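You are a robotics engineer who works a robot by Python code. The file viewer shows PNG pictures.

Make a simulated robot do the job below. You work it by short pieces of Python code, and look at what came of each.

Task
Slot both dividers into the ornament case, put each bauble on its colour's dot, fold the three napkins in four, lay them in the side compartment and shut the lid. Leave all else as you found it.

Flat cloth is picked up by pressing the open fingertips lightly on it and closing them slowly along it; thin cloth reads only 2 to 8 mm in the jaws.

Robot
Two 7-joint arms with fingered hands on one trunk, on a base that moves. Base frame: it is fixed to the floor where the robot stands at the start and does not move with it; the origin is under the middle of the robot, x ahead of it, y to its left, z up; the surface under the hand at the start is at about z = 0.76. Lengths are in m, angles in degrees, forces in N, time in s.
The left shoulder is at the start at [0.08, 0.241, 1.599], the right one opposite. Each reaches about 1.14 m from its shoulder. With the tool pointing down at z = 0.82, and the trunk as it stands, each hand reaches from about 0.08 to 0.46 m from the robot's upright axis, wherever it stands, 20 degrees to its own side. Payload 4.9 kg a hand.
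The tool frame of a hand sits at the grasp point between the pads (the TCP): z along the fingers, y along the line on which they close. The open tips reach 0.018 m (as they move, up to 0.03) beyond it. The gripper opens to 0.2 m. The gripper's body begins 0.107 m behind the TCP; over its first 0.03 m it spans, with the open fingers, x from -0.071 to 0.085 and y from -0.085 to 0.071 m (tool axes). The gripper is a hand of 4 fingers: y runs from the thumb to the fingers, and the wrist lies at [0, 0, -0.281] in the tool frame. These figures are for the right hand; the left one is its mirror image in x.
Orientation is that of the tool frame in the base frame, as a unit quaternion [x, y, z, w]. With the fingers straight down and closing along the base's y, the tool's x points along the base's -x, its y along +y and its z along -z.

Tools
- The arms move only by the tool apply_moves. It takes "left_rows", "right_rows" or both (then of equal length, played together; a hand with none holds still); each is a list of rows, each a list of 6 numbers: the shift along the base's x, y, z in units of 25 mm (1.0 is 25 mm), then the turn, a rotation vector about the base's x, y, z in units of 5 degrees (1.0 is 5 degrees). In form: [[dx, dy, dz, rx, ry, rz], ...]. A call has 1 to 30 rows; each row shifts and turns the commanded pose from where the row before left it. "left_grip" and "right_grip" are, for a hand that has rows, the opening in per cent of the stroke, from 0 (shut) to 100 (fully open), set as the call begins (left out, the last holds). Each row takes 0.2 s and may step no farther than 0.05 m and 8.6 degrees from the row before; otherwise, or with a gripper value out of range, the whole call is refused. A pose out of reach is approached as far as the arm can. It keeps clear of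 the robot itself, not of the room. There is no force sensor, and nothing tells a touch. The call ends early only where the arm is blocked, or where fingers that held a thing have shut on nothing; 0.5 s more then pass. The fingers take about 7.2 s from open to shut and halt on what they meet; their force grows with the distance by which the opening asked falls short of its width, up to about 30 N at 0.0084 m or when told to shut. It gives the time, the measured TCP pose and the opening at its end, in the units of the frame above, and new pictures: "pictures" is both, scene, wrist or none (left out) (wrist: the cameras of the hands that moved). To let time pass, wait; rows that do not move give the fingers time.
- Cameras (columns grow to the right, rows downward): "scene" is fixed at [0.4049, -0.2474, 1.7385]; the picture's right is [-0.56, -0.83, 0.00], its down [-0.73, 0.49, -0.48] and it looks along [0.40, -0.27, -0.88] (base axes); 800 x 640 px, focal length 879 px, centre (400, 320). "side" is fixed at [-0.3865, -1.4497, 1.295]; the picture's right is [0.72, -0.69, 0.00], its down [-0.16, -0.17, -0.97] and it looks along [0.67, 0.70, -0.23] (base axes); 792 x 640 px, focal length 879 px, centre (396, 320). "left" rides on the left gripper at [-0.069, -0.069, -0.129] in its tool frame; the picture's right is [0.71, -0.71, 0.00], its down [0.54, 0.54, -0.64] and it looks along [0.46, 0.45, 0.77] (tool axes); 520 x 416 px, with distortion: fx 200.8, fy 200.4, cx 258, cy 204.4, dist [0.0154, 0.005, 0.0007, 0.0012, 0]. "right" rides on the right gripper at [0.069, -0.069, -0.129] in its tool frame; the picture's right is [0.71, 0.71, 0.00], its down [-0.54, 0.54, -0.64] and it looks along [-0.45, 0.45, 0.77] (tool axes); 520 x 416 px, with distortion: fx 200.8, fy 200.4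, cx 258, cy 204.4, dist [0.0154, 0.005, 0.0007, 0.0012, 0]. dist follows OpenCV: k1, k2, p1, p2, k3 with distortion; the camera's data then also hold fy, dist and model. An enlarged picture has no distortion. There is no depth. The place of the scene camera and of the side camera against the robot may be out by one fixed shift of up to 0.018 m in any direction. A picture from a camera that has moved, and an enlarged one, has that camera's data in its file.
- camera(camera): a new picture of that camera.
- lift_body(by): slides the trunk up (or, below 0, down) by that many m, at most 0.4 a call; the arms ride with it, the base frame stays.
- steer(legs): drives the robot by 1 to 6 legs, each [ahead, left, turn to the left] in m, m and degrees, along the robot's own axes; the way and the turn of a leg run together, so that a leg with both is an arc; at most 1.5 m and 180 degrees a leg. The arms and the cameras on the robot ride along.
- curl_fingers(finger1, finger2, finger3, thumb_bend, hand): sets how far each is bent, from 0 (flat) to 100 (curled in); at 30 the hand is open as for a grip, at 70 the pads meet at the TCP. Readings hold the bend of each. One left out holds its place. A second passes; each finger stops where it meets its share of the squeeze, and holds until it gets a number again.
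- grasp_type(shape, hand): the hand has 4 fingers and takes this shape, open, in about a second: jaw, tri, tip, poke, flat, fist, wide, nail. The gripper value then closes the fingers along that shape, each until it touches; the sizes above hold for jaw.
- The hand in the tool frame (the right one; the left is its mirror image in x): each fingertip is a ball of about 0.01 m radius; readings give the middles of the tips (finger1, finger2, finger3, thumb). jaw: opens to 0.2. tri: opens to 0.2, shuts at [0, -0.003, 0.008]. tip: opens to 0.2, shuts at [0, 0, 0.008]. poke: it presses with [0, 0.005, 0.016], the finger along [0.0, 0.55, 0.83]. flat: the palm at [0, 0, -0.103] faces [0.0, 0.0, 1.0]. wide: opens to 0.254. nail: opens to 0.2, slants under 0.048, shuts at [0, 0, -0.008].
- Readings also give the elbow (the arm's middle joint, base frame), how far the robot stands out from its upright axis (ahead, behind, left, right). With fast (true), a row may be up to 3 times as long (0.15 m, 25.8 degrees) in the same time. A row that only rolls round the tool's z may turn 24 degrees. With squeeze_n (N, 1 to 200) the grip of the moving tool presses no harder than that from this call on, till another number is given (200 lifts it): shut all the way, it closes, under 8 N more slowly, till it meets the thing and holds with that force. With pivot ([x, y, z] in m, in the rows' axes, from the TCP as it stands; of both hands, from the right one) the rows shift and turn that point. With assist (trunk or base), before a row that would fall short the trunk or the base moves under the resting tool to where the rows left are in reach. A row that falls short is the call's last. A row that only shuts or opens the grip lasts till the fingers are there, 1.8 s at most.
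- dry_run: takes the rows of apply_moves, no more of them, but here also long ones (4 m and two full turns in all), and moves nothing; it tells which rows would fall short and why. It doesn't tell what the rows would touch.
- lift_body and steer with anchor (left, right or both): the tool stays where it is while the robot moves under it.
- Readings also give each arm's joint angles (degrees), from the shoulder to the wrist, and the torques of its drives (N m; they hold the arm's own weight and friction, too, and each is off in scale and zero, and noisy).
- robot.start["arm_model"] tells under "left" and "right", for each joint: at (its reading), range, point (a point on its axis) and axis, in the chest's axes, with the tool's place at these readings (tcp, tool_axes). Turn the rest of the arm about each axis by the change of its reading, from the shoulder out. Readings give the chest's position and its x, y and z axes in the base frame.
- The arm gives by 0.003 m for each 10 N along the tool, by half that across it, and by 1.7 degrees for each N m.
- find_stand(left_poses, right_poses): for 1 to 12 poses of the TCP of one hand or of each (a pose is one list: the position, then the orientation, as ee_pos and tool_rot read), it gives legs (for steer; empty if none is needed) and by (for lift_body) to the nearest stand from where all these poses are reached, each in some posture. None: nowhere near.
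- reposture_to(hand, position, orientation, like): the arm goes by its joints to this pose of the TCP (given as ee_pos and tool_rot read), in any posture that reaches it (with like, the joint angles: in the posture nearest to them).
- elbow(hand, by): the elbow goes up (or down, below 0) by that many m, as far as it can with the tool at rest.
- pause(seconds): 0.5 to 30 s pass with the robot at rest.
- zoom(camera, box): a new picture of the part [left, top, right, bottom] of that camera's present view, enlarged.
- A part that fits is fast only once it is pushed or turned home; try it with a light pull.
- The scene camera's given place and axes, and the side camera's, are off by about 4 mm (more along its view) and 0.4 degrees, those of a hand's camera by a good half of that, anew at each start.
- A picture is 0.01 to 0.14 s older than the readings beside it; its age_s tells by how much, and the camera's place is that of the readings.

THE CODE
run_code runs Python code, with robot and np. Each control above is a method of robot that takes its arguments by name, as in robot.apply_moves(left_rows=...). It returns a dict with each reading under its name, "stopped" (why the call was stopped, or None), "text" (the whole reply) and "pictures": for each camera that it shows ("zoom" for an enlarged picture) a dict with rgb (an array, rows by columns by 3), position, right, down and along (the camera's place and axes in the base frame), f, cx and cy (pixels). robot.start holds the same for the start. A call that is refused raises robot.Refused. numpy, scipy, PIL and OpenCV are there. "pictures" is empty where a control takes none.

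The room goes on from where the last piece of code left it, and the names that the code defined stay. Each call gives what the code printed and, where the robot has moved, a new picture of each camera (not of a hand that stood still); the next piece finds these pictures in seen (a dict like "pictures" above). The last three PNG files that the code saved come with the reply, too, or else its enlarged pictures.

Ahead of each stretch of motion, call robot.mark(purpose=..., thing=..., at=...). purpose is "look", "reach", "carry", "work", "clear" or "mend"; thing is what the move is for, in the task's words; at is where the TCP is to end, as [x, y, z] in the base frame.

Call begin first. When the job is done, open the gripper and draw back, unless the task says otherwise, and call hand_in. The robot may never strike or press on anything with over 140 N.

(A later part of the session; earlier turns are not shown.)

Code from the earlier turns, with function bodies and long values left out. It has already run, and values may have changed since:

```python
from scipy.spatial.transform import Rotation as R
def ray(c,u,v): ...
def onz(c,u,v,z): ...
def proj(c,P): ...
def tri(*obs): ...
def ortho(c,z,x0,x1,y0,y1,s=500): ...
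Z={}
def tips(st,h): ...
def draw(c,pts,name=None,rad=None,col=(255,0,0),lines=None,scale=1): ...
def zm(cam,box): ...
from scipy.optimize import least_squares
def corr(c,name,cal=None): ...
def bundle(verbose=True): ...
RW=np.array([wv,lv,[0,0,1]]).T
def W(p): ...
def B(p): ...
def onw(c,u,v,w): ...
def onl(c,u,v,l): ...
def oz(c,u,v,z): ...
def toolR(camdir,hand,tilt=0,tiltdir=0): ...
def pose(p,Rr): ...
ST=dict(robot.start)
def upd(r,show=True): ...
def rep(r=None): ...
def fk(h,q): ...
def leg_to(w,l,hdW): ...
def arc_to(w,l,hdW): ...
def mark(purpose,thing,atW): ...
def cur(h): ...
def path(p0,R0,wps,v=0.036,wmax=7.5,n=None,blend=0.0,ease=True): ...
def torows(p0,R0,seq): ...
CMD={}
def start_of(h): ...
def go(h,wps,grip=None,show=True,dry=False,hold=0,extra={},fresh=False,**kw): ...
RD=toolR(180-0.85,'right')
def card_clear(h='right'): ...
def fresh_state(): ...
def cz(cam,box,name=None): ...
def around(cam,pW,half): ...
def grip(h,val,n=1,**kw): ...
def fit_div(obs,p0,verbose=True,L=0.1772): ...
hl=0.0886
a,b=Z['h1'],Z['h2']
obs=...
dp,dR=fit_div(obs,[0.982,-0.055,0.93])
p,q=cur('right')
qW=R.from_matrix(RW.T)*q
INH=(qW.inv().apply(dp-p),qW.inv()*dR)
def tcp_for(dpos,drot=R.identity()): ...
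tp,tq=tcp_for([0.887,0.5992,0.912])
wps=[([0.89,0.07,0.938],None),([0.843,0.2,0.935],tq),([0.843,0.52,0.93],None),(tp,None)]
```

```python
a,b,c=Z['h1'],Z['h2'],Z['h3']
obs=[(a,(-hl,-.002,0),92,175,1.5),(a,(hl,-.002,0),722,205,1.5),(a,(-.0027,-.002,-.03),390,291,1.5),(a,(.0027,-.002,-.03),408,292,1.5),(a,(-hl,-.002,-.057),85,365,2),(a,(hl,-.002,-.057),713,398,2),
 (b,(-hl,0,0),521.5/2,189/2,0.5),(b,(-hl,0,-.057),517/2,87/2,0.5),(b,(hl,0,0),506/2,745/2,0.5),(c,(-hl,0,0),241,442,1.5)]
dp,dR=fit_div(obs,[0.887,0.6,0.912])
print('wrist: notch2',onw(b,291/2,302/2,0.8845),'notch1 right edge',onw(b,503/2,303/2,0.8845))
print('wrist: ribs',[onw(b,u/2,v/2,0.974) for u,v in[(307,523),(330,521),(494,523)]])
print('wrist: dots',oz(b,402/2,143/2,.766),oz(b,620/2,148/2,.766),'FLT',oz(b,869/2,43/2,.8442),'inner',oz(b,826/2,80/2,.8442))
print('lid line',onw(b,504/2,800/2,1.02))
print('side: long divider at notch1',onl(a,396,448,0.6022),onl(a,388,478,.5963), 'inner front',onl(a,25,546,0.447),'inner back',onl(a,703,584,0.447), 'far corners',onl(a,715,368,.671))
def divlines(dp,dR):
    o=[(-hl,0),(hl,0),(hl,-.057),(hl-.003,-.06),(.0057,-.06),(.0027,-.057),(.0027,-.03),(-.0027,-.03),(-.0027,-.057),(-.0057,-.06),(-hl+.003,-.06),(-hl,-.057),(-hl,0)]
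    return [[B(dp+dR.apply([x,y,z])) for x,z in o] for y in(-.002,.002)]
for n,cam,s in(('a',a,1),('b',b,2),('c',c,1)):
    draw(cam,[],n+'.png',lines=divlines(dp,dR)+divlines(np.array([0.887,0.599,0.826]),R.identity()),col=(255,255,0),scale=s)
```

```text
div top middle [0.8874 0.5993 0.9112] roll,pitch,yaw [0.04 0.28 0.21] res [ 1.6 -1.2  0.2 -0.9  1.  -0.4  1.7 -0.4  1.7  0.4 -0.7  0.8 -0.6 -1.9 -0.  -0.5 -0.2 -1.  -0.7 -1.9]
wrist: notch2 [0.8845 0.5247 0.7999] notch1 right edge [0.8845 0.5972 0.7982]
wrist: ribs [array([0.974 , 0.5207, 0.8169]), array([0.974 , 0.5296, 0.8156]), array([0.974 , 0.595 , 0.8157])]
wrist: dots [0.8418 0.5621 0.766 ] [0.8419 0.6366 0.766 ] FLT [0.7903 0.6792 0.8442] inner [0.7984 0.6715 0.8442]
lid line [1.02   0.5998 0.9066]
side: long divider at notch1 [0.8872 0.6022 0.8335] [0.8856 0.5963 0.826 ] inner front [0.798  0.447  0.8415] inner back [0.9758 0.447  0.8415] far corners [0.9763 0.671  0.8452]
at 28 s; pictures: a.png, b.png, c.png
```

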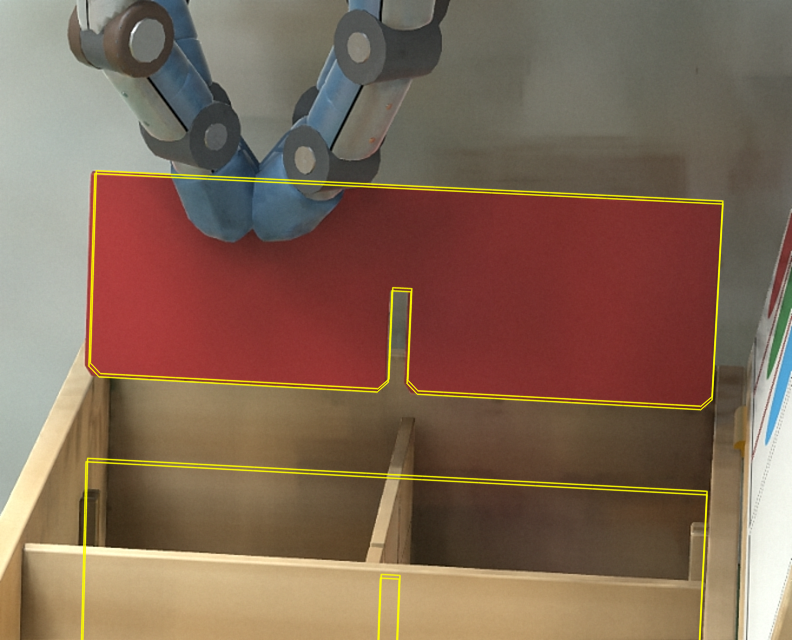

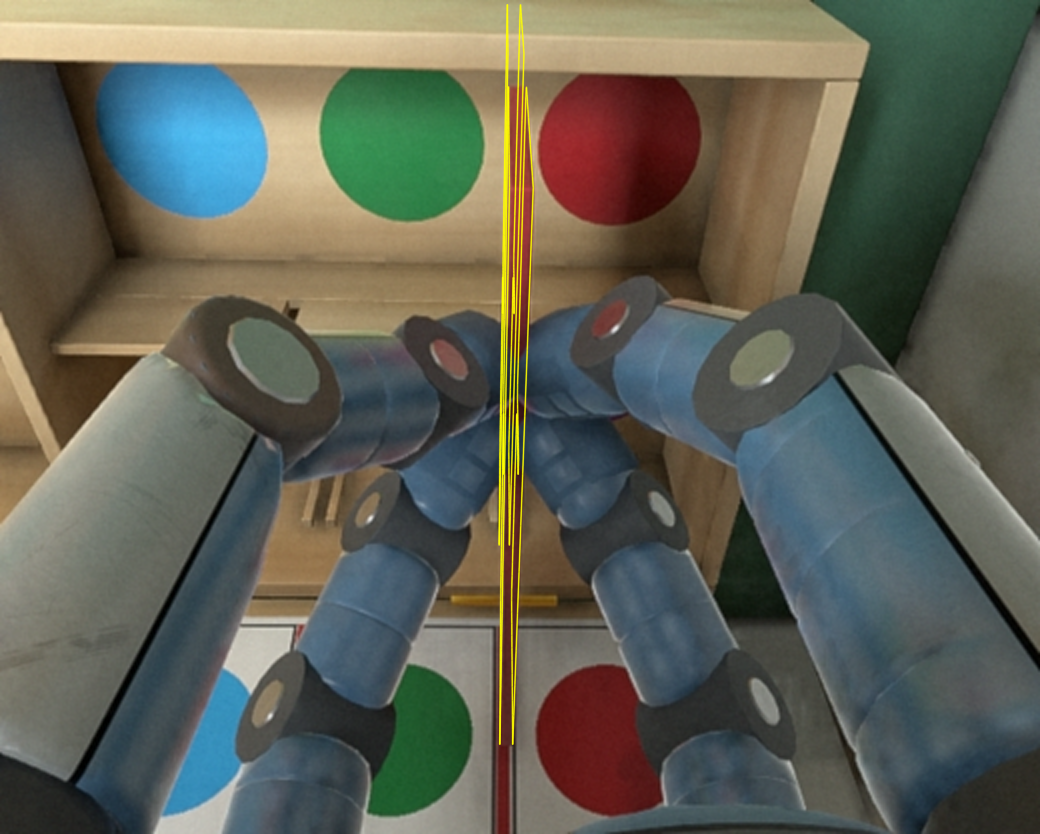

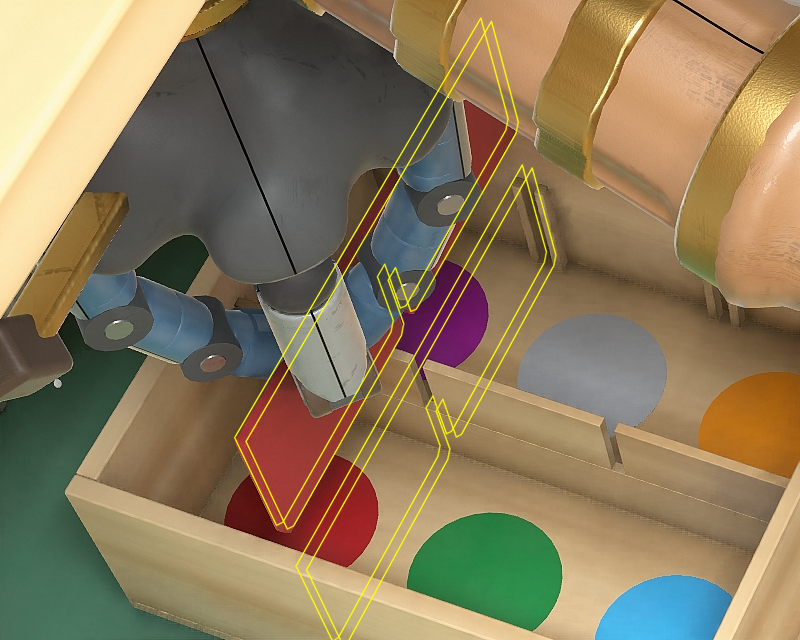

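```python
dp=np.array([0.8868,0.5993,0.9112])
def set_inh(dp,dR):
    global INH
    p,q=cur('right');qW=R.from_matrix(RW.T)*q
    INH=(qW.inv().apply(dp-p),qW.inv()*dR)
def div_now():
    p,q=cur('right');qW=R.from_matrix(RW.T)*q
    return p+qW.apply(INH[0]),qW*INH[1]
set_inh(dp,dR)
CMD.clear()
tp,tq=tcp_for([0.8869,0.5994,0.906]);tp2,_=tcp_for([0.8869,0.5994,0.872])
go('right',[(tp,tq),(tp2,None)],v=0.006)
dp,dR=div_now();print(dp,np.degrees(dR.as_rotvec()),ST['right_fingertips'])
def look_div(l):
    Z['h2']=cz('right',[190,90,330,300]);Z['h1']=around('side',[0.887,l,0.85],0.09);Z['h3']=around('scene',[0.887,l,0.83],0.1)
    dp,dR=div_now()
    for n,cam,s in(('a',Z['h1'],1),('b',Z['h2'],2),('c',Z['h3'],1)):
        draw(cam,[],n+'.png',lines=divlines(dp,dR)[:1] if n!='b' else [],col=(255,255,0),scale=s)
look_div(0.6)
```

```text
ok t 30.3 right tcp [0.8453 0.5984 0.8748] err mm [-0.1  0.5  0.6] rot err [ 0.19 -0.06  0.21] grip 0.0077 elbow [0.715 0.198 1.143] q [-96.9, -54.7, 105.4, 79.0, 51.9, -95.2, 30.7] chest 1.3925
[0.8868 0.6    0.8726] [ 0.1906 -0.0558  0.2122] [[0.0119, 0.0006, 0.0065], [0.0009, 0.0109, 0.0054], [-0.01, -0.001, 0.0064], [-0.0002, -0.0113, 0.0066]]
at 30 s; pictures: scene, right, side, a.png, b.png, c.png
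```

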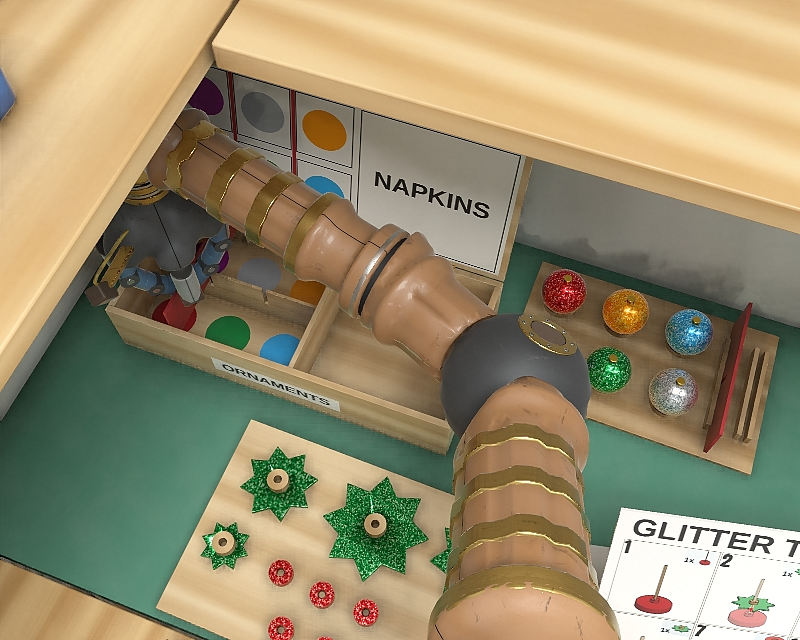

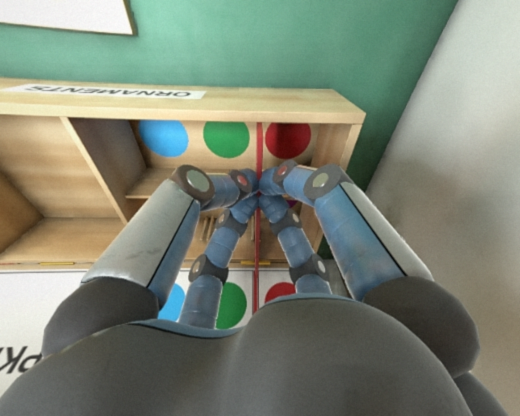

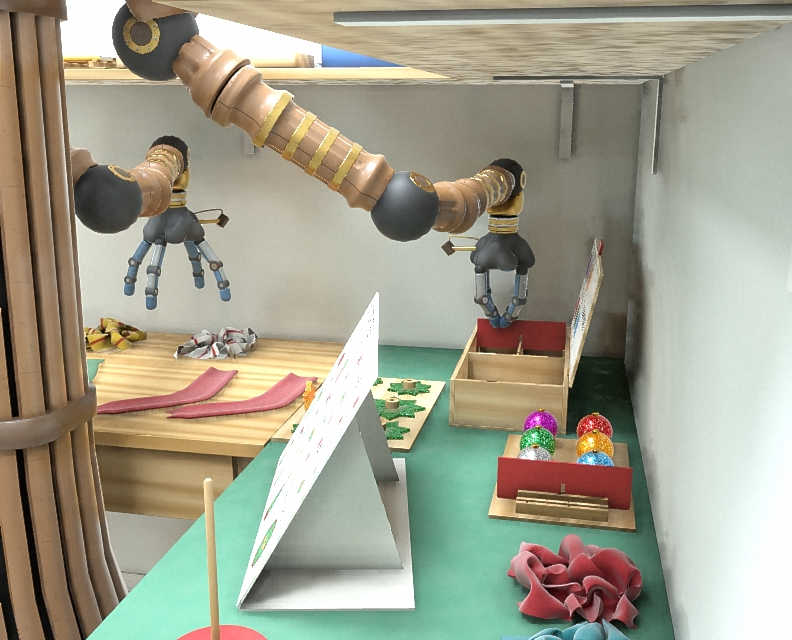

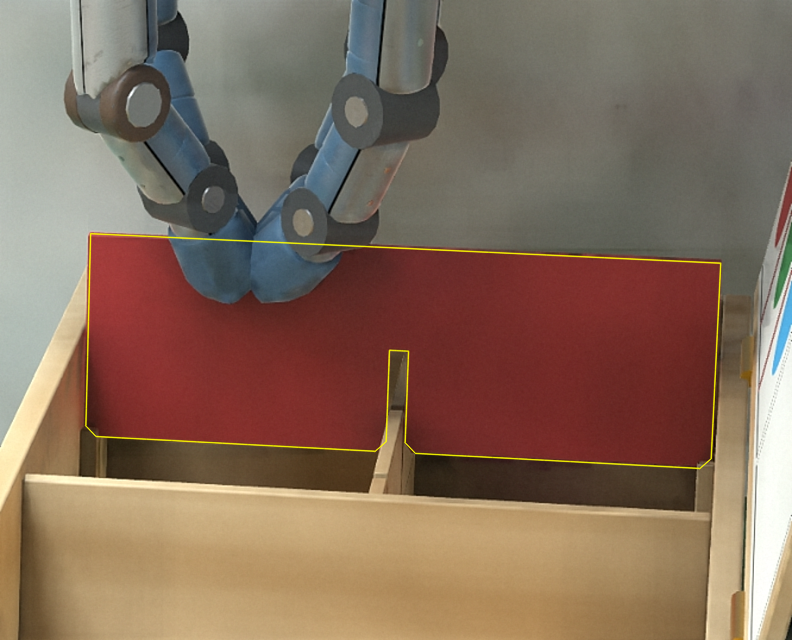

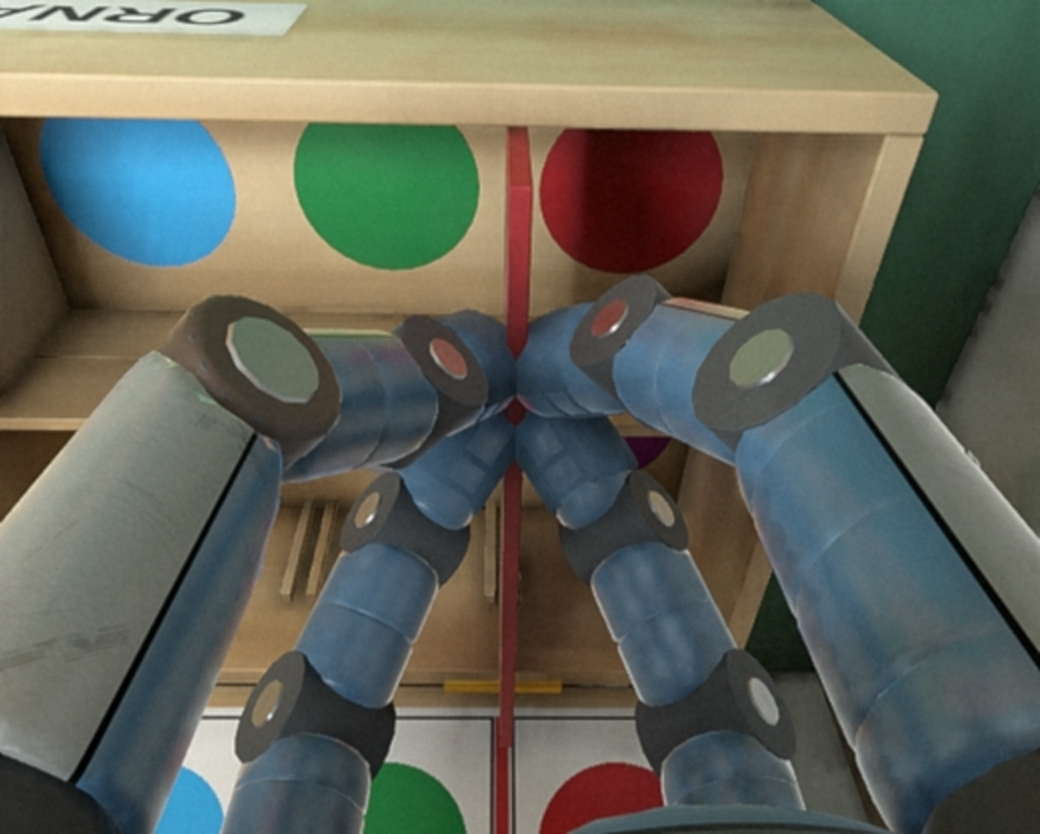

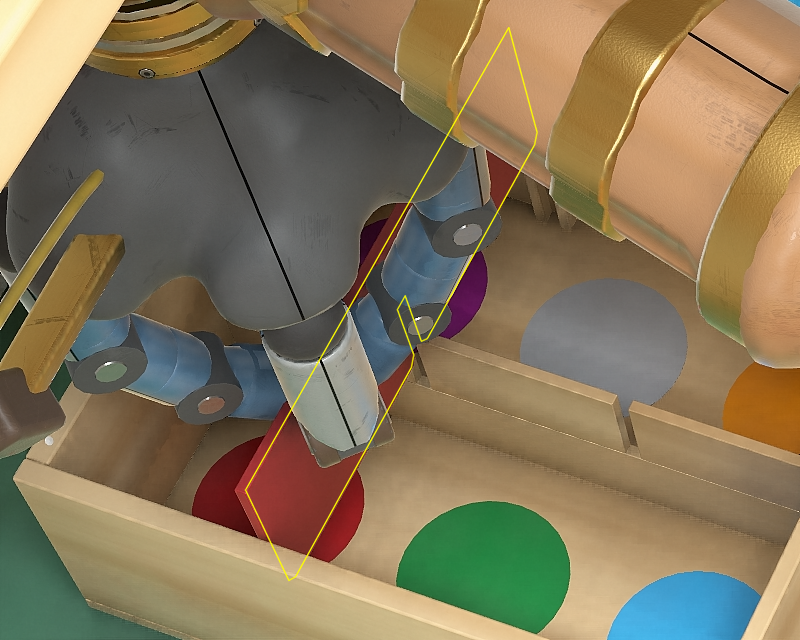

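```python
CMD.clear()
tp,tq=tcp_for([0.8869,0.5994,0.864]);tp2,_=tcp_for([0.8869,0.5994,0.8255])
go('right',[(tp,tq),(tp2,None)],v=0.006)
dp,dR=div_now();print(dp,np.degrees(dR.as_rotvec()),ST['right_fingertips'],ST['right_joint torques'])
look_div(0.6)
```

```text
ok t 32.6 right tcp [0.8451 0.598  0.8277] err mm [-0.3 -0.  -0. ] rot err [-0.26 -0.1  -0.27] grip 0.008 elbow [0.706 0.203 1.13 ] q [-97.9, -52.8, 103.6, 74.5, 50.2, -90.9, 29.7] chest 1.3926
[0.8866 0.5992 0.8256] [-0.2645 -0.0999 -0.2736] [[0.0119, 0.0006, 0.0065], [0.0009, 0.0109, 0.0054], [-0.01, -0.001, 0.0064], [-0.0002, -0.0113, 0.0066]] [-3.85, -44.34, 15.93, 9.57, 0.23, 0.33, -0.64]
at 33 s; pictures: scene, right, side, a.png, b.png, c.png
```

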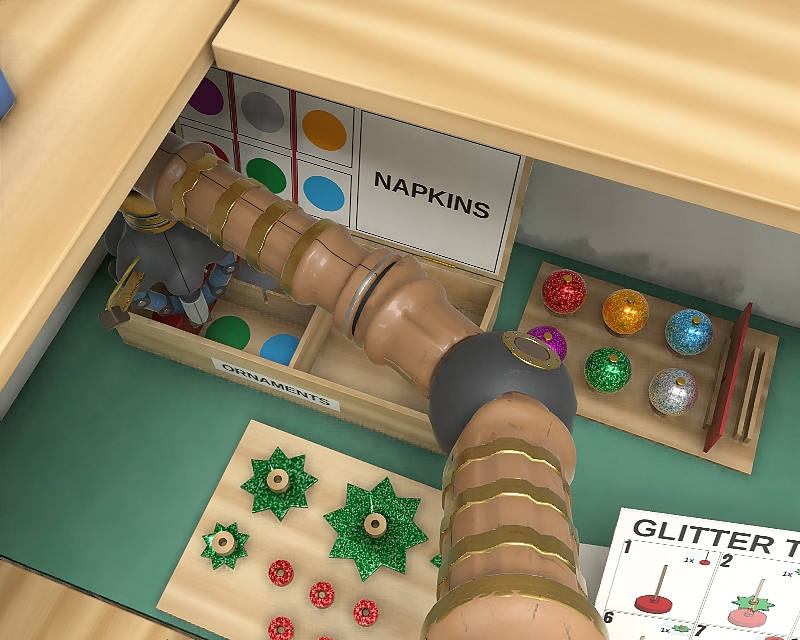

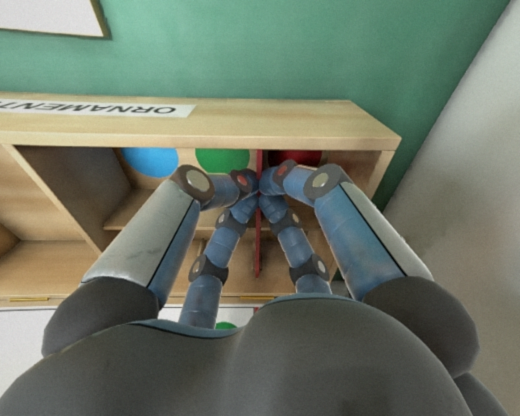

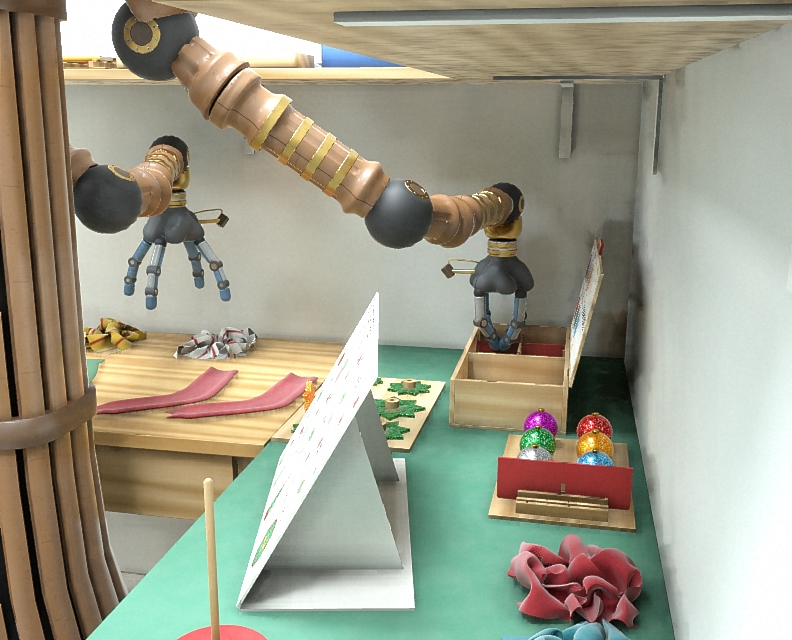

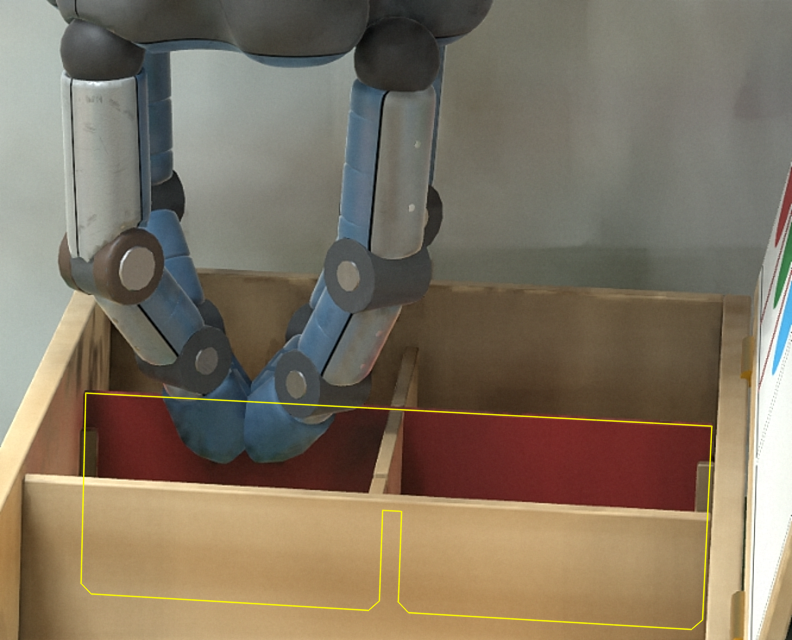

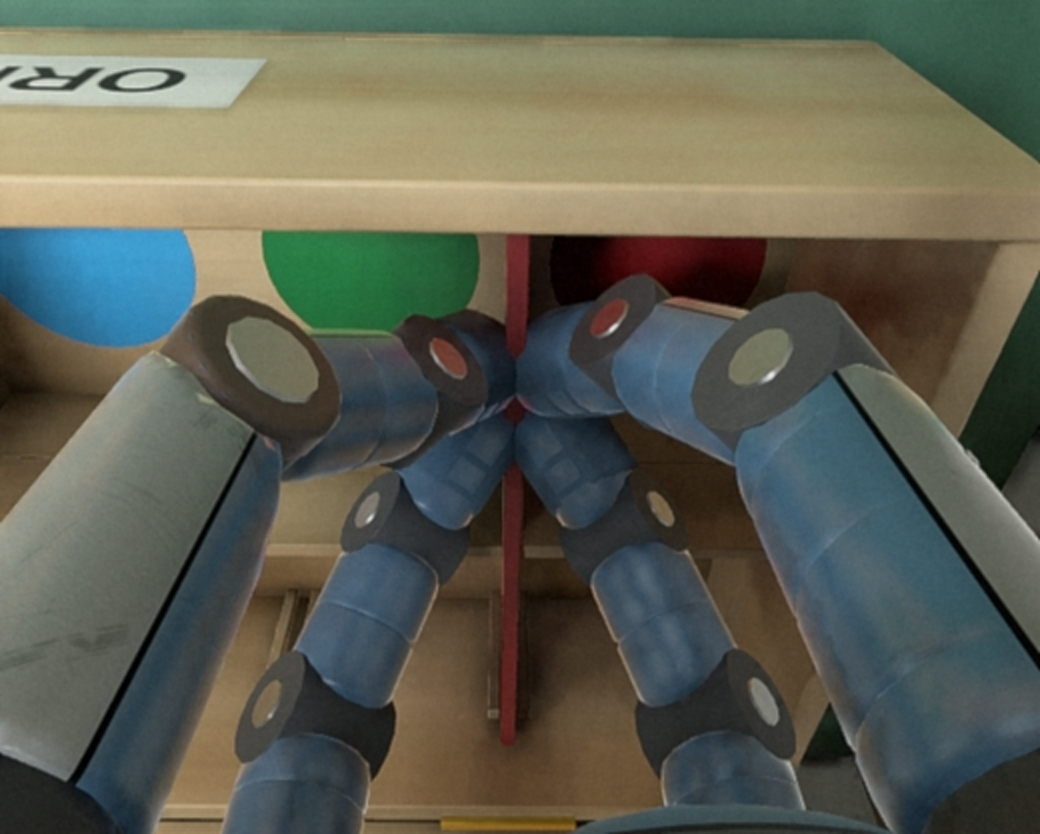

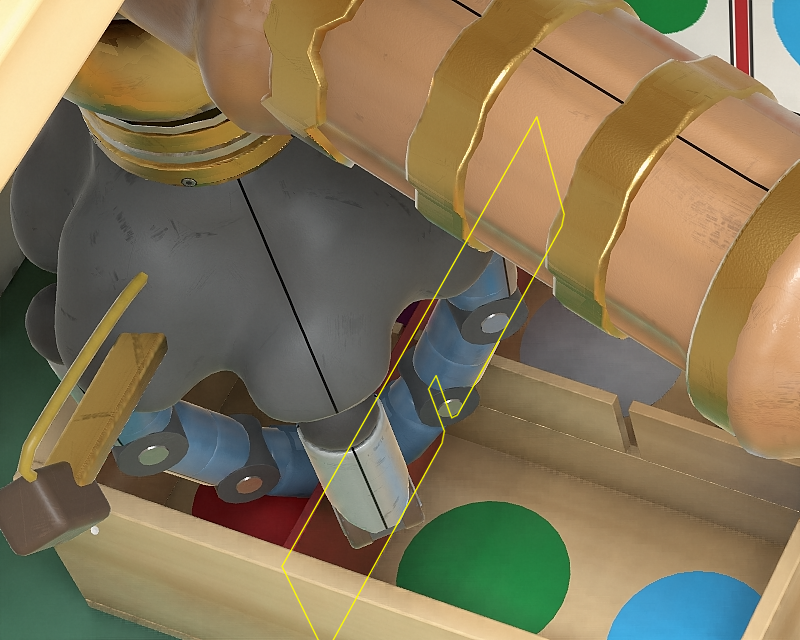

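```python
CMD.clear();p,q=cur('right')
mark('work','divider',p-[0,0,0.002])
go('right',[(p-[0,0,0.002],None)],n=2,ease=False)
print(ST['right_joint torques'])
mark('clear','divider',[0.845,0.598,0.89])
grip('right',11)
CMD.clear();p,q=cur('right')
go('right',[([p[0],p[1],0.85],None)],v=0.012)
mark('reach','divider',[0.942,-0.0195,0.8285])
go('right',[([0.845,0.585,0.895],None),([0.845,0.5,0.915],None),([0.86,0.2,0.925],None),([0.942,0.02,0.905],RD),([0.942,-0.0195,0.865],None)],v=0.04,blend=1.0)
print(card_clear())
Z['h2']=cz('right',[200,70,330,250]);draw(Z['h2'],tips(ST,'right'),'b.png',0.01,lines=[[B([0.8937,-0.0189,.8267]),B([1.0707,-0.0215,.8267])]],col=(255,255,0),scale=2)
Z['h3']=around('scene',[0.887,0.58,0.82],0.1);draw(Z['h3'],[],'c.png',lines=divlines(np.array([0.887,0.5993,0.8255]),R.identity())[:1],col=(255,255,0));
```

```text
ok t 33.5 right tcp [0.845  0.5977 0.8276] err mm [-0.  -0.2  1.9] rot err [ 0.13 -0.1   0.  ] grip 0.0077 elbow [0.705 0.202 1.13 ] q [-97.8, -52.8, 103.6, 74.6, 50.2, -90.9, 29.7] chest 1.3927
[-3.62, -40.87, 13.63, 9.57, 0.27, -0.07, -0.55]
None t 35.0 tcp [0.8447 0.5974 0.8251] grip 0.022 [65.0, 65.0, 66.0, 66.0] [[0.0216, -0.0004, 0.0072], [-0.0001, 0.0212, 0.0077], [-0.0206, -0.0002, 0.0077], [-0.0003, -0.0217, 0.0073]]
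ok t 36.1 right tcp [0.8451 0.5982 0.8501] err mm [0.4 0.8 0.1] rot err [ 0.13 -0.1   0.  ] grip 0.022 elbow [0.711 0.201 1.137] q [-97.4, -53.9, 104.1, 76.8, 51.1, -93.0, 30.6] chest 1.3925
ok t 40.4 right tcp [ 0.9423 -0.0204  0.8652] err mm [ 0.3 -0.9  0.2] rot err [0.23 0.02 0.01] grip 0.022 elbow [ 0.556 -0.184  1.142] q [-29.3, -55.4, 93.4, 92.6, 55.7, -93.9, -16.4] chest 1.3932
0.063
at 40 s; pictures: scene, right, side, b.png, c.png
```

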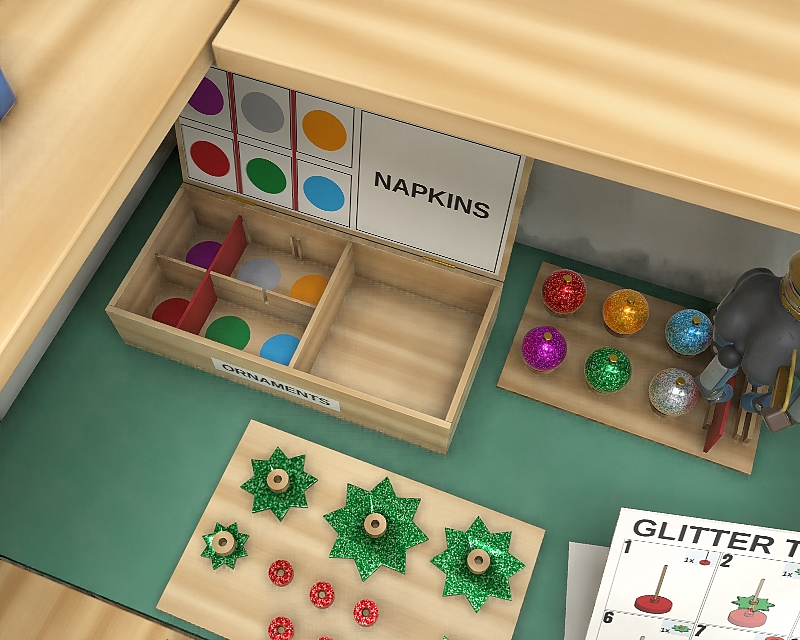

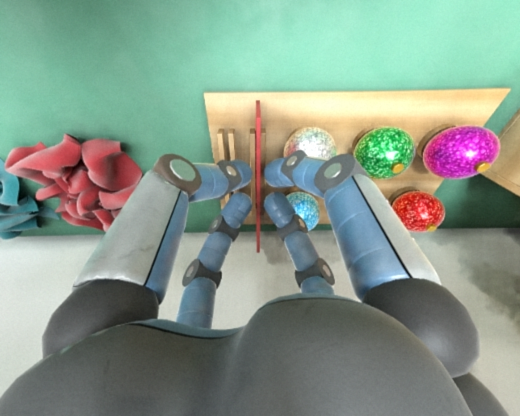

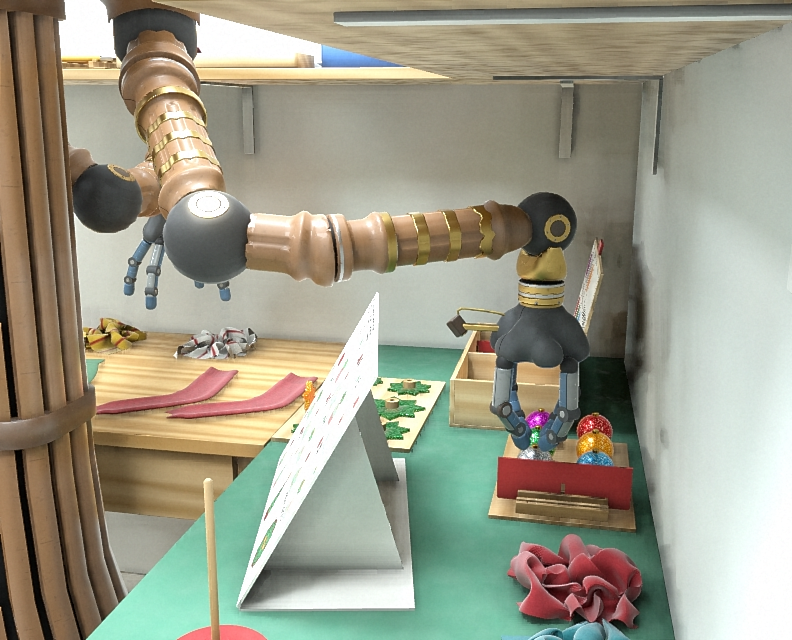

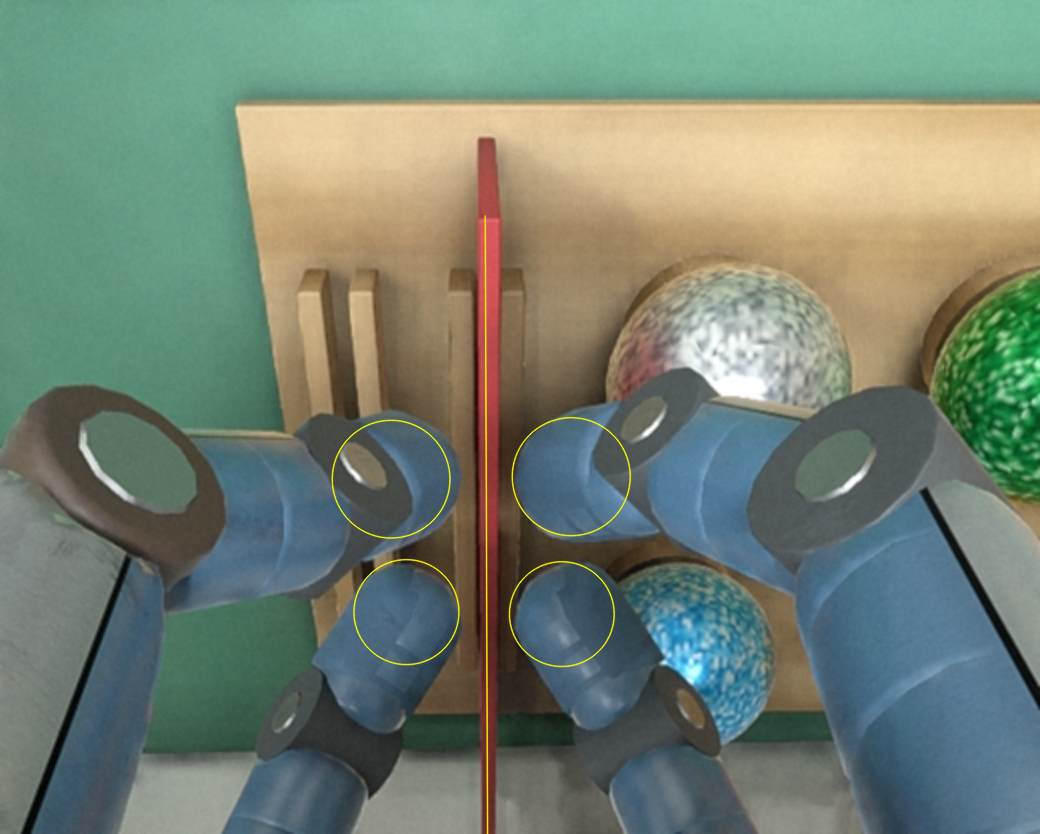

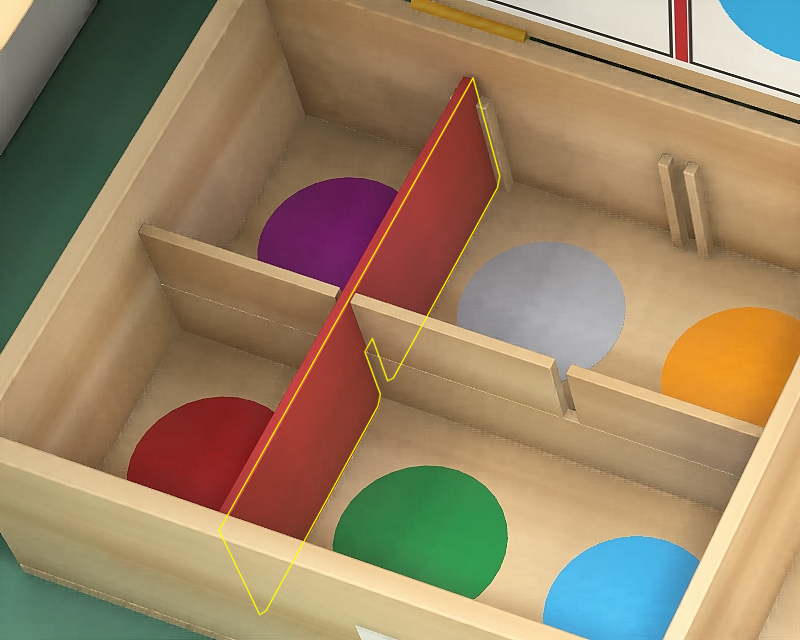

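```python
CMD.clear()
go('right',[([0.9415,-0.0194,0.829],RD)],v=0.012)
grip('right',0)
assert 0.004<ST['right_grip_width']<0.012
mark('carry','divider',[0.845,0.524,0.828])
CMD.clear();p,q=cur('right')
go('right',[([p[0],p[1],0.87],None)],v=0.016)
tp,tq=tcp_for([0.887,0.525,0.915])
wps=[([0.935,-0.015,0.925],None),([0.89,0.07,0.938],None),([0.843,0.2,0.935],tq),([0.843,0.45,0.93],None),(tp,None)]
go('right',wps,v=0.034,blend=1.0)
print(ST['right_fingertips'])
Z['h2']=cz('right',[190,90,330,300]);draw(Z['h2'],[],'b.png',scale=2)
Z['h1']=around('side',[0.887,0.525,0.87],0.09);draw(Z['h1'],[],'a.png');
Z['h3']=around('scene',[0.887,0.525,0.85],0.11);draw(Z['h3'],[],'c.png');
```

```text
ok t 41.7 right tcp [ 0.9421 -0.0182  0.8289] err mm [ 0.6  1.2 -0.1] rot err [ 0.24 -0.1   0.01] grip 0.022 elbow [ 0.553 -0.173  1.126] q [-29.5, -53.1, 92.2, 89.8, 53.1, -91.3, -17.9] chest 1.3934
None t 43.2 tcp [ 0.9419 -0.0185  0.8287] grip 0.0045 [70.0, 69.0, 70.0, 69.0] [[0.0128, 0.0016, 0.0074], [0.002, 0.0123, 0.0081], [-0.0096, -0.0003, 0.0074], [-0.0004, -0.01, 0.0084]]
ok t 44.4 right tcp [ 0.942  -0.0184  0.8705] err mm [0.1 0.1 0.5] rot err [0. 0. 0.] grip 0.0043 elbow [ 0.557 -0.183  1.141] q [-29.4, -55.3, 93.9, 93.2, 55.4, -94.8, -16.2] chest 1.3934
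ok t 49.0 right tcp [0.8451 0.5238 0.9178] err mm [-0.4  0.2  0.6] rot err [-0.06  0.15  0.05] grip 0.0043 elbow [0.72  0.129 1.139] q [-86.1, -54.2, 103.7, 91.8, 53.4, -101.9, 31.3] chest 1.3929
[[0.0123, 0.001, 0.008], [0.0015, 0.0112, 0.008], [-0.0107, -0.0001, 0.0061], [-0.0004, -0.01, 0.0084]]
at 49 s; pictures: scene, right, side, b.png, a.png, c.png
```

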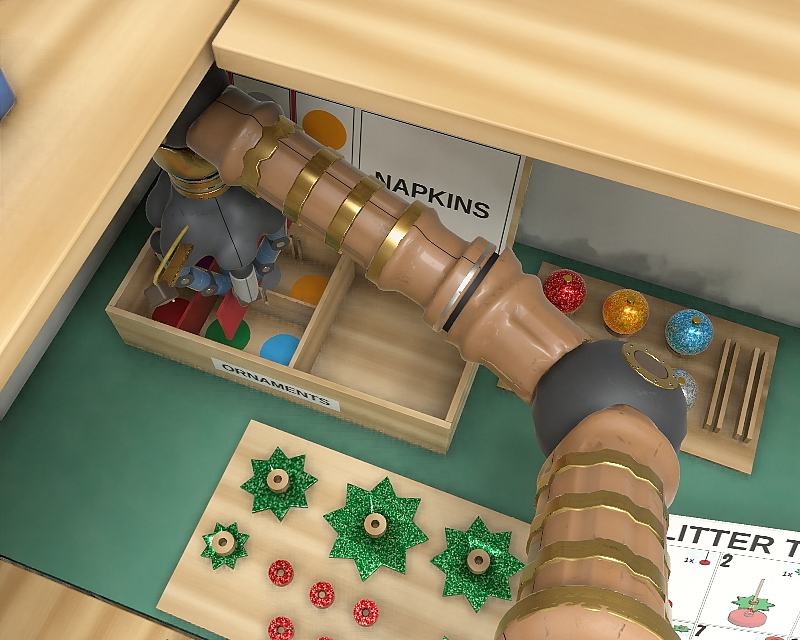

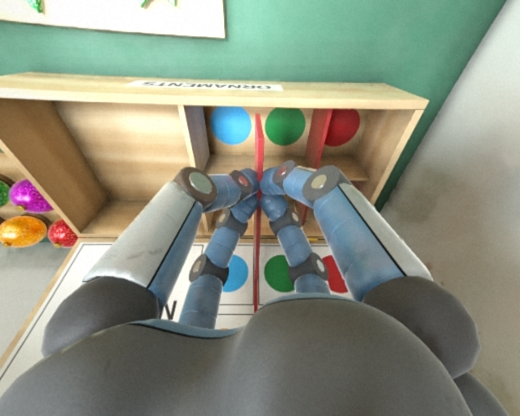

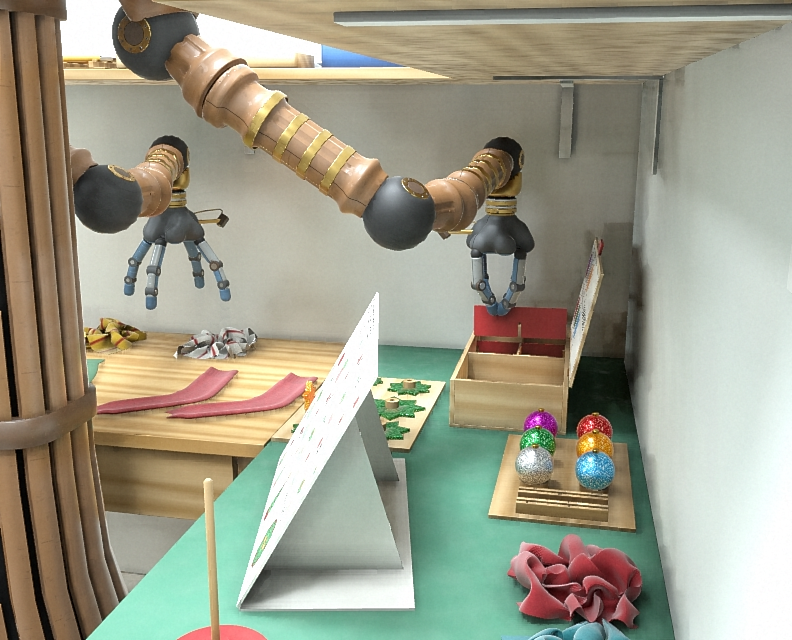

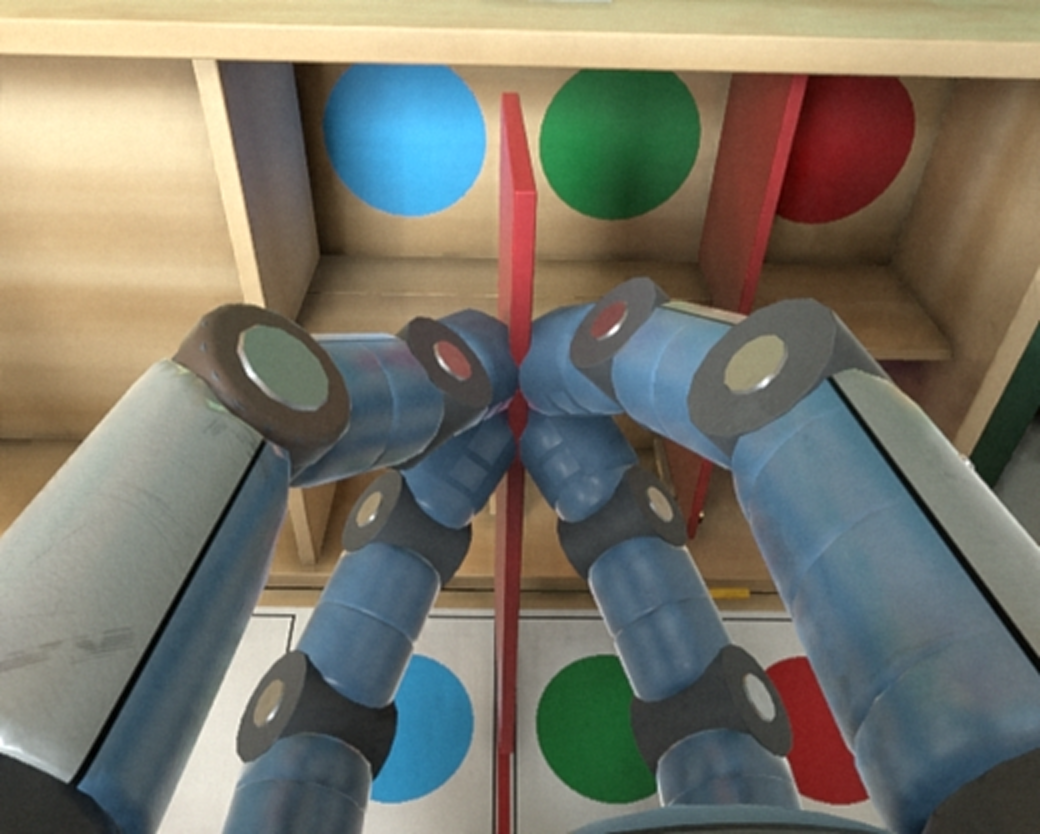

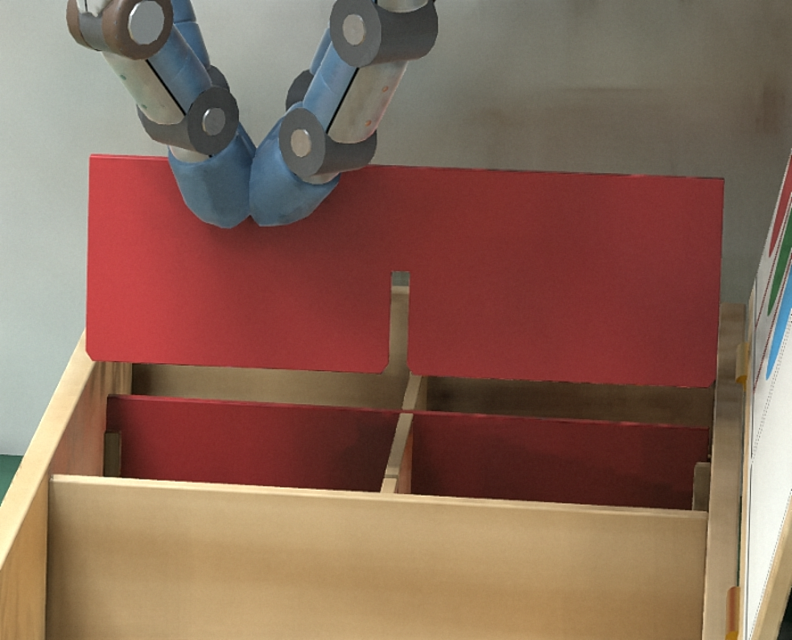

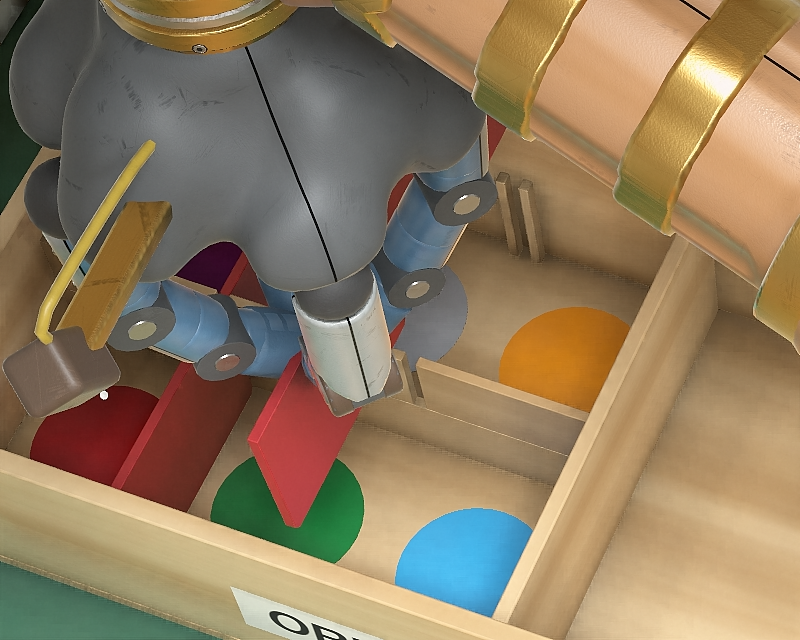

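```python
a,b,c=Z['h1'],Z['h2'],Z['h3'];hl=0.0889
obs=[(a,(-hl,-.002,0),90,157,1.5),(a,(hl,-.002,0),725,180,1.5),(a,(-.0027,-.002,-.03),391,271,1.5),(a,(.0027,-.002,-.03),410,271,1.5),(a,(-hl,-.002,-.057),86,351,2),(a,(hl,-.002,-.057),719,378,2),
 (b,(-hl,0,0),525/2,193/2,0.5),(b,(-hl,0,-.057),511/2,94/2,0.5),(b,(hl,0,0),507/2,752/2,0.5),(c,(-hl,0,0),254,441,1.5),(c,(-hl+0.003,0,-.06),295,526,2)]
dp,dR=fit_div(obs,[0.887,0.525,0.912])
print('side only w',onl(a,400.5,271,dp[1]-0.002),'dots',oz(b,404/2,138/2,.766),oz(b,620/2,142/2,.766),'lid line',onw(b,504/2,800/2,1.0))
for n,cam,s in(('a',a,1),('c',c,1)):
    draw(cam,[],n+'.png',lines=divlines(dp,dR)[:1]+divlines(np.array([0.887,0.525,0.826]),R.identity())[:1],col=(255,255,0),scale=s)
```

```text
div top middle [0.888  0.5257 0.9164] roll,pitch,yaw [-2.13 -0.45  0.06] res [ 1.8 -1.1  1.1 -0.5  1.8 -0.1  1.9  0.4  1.3 -0.3 -0.3  0.1 -0.9 -2.5 -0.4 -2.2 -0.2 -0.4 -1.6 -2.8  0.3 -3.7]
side only w [0.8874 0.5237 0.8863] dots [0.8417 0.4878 0.766 ] [0.8415 0.5625 0.766 ] lid line [1.     0.5253 0.9211]
at 49 s; pictures: a.png, c.png
```

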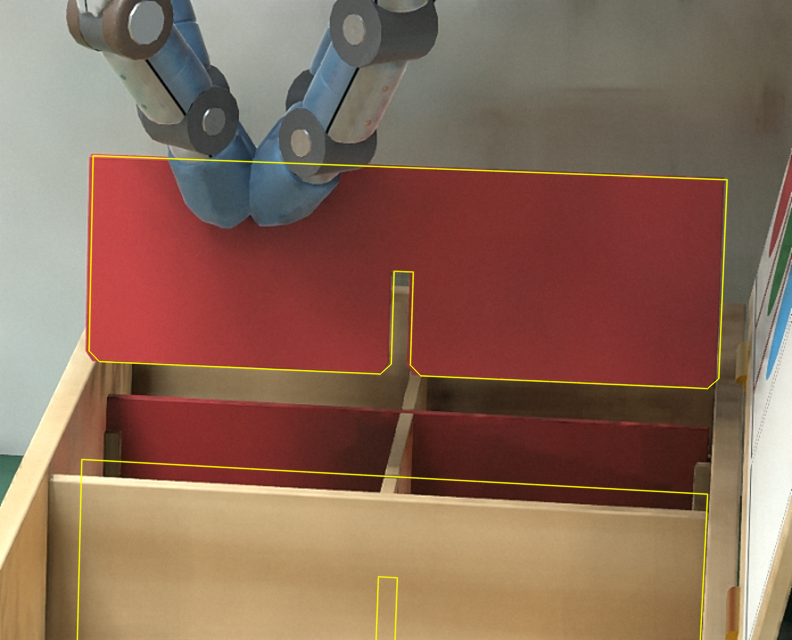

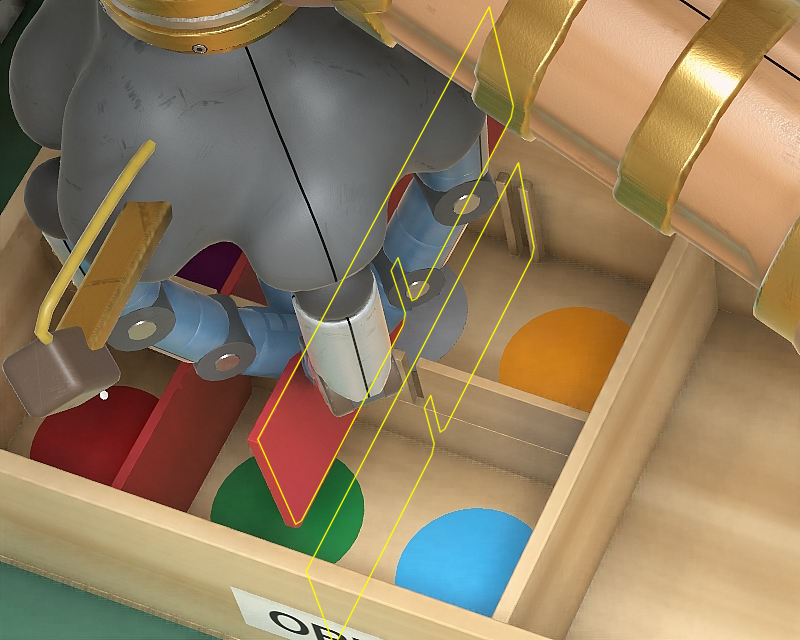

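```python
set_inh(dp-[0.0006,0,0],dR)
CMD.clear()
tp,tq=tcp_for([0.8869,0.5249,0.909]);tp2,_=tcp_for([0.8869,0.5249,0.872])
go('right',[(tp,tq)],n=3)
go('right',[(tp2,None)],v=0.006)
dp,dR=div_now();print(dp,np.degrees(dR.as_rotvec()),ST['right_fingertips'])
look_div(0.525)
```

```text
ok t 50.1 right tcp [0.8448 0.523  0.9102] err mm [ 0.2  0.1 -0.4] rot err [-0.33 -0.05  0.22] grip 0.0043 elbow [0.712 0.122 1.13 ] q [-85.0, -52.4, 104.3, 92.2, 52.5, -100.6, 29.9] chest 1.3942
ok t 53.0 right tcp [0.8444 0.5224 0.8732] err mm [-0.1 -0.5 -0.4] rot err [-0.21 -0.15  0.06] grip 0.0043 elbow [0.703 0.121 1.117] q [-84.5, -50.6, 102.2, 89.8, 50.6, -97.2, 28.6] chest 1.3942
[0.8868 0.5244 0.8717] [-0.2059 -0.1465  0.0605] [[0.0123, 0.001, 0.008], [0.0015, 0.0112, 0.008], [-0.0107, -0.0001, 0.0061], [-0.0004, -0.01, 0.0084]]
at 53 s; pictures: scene, right, side, a.png, b.png, c.png
```

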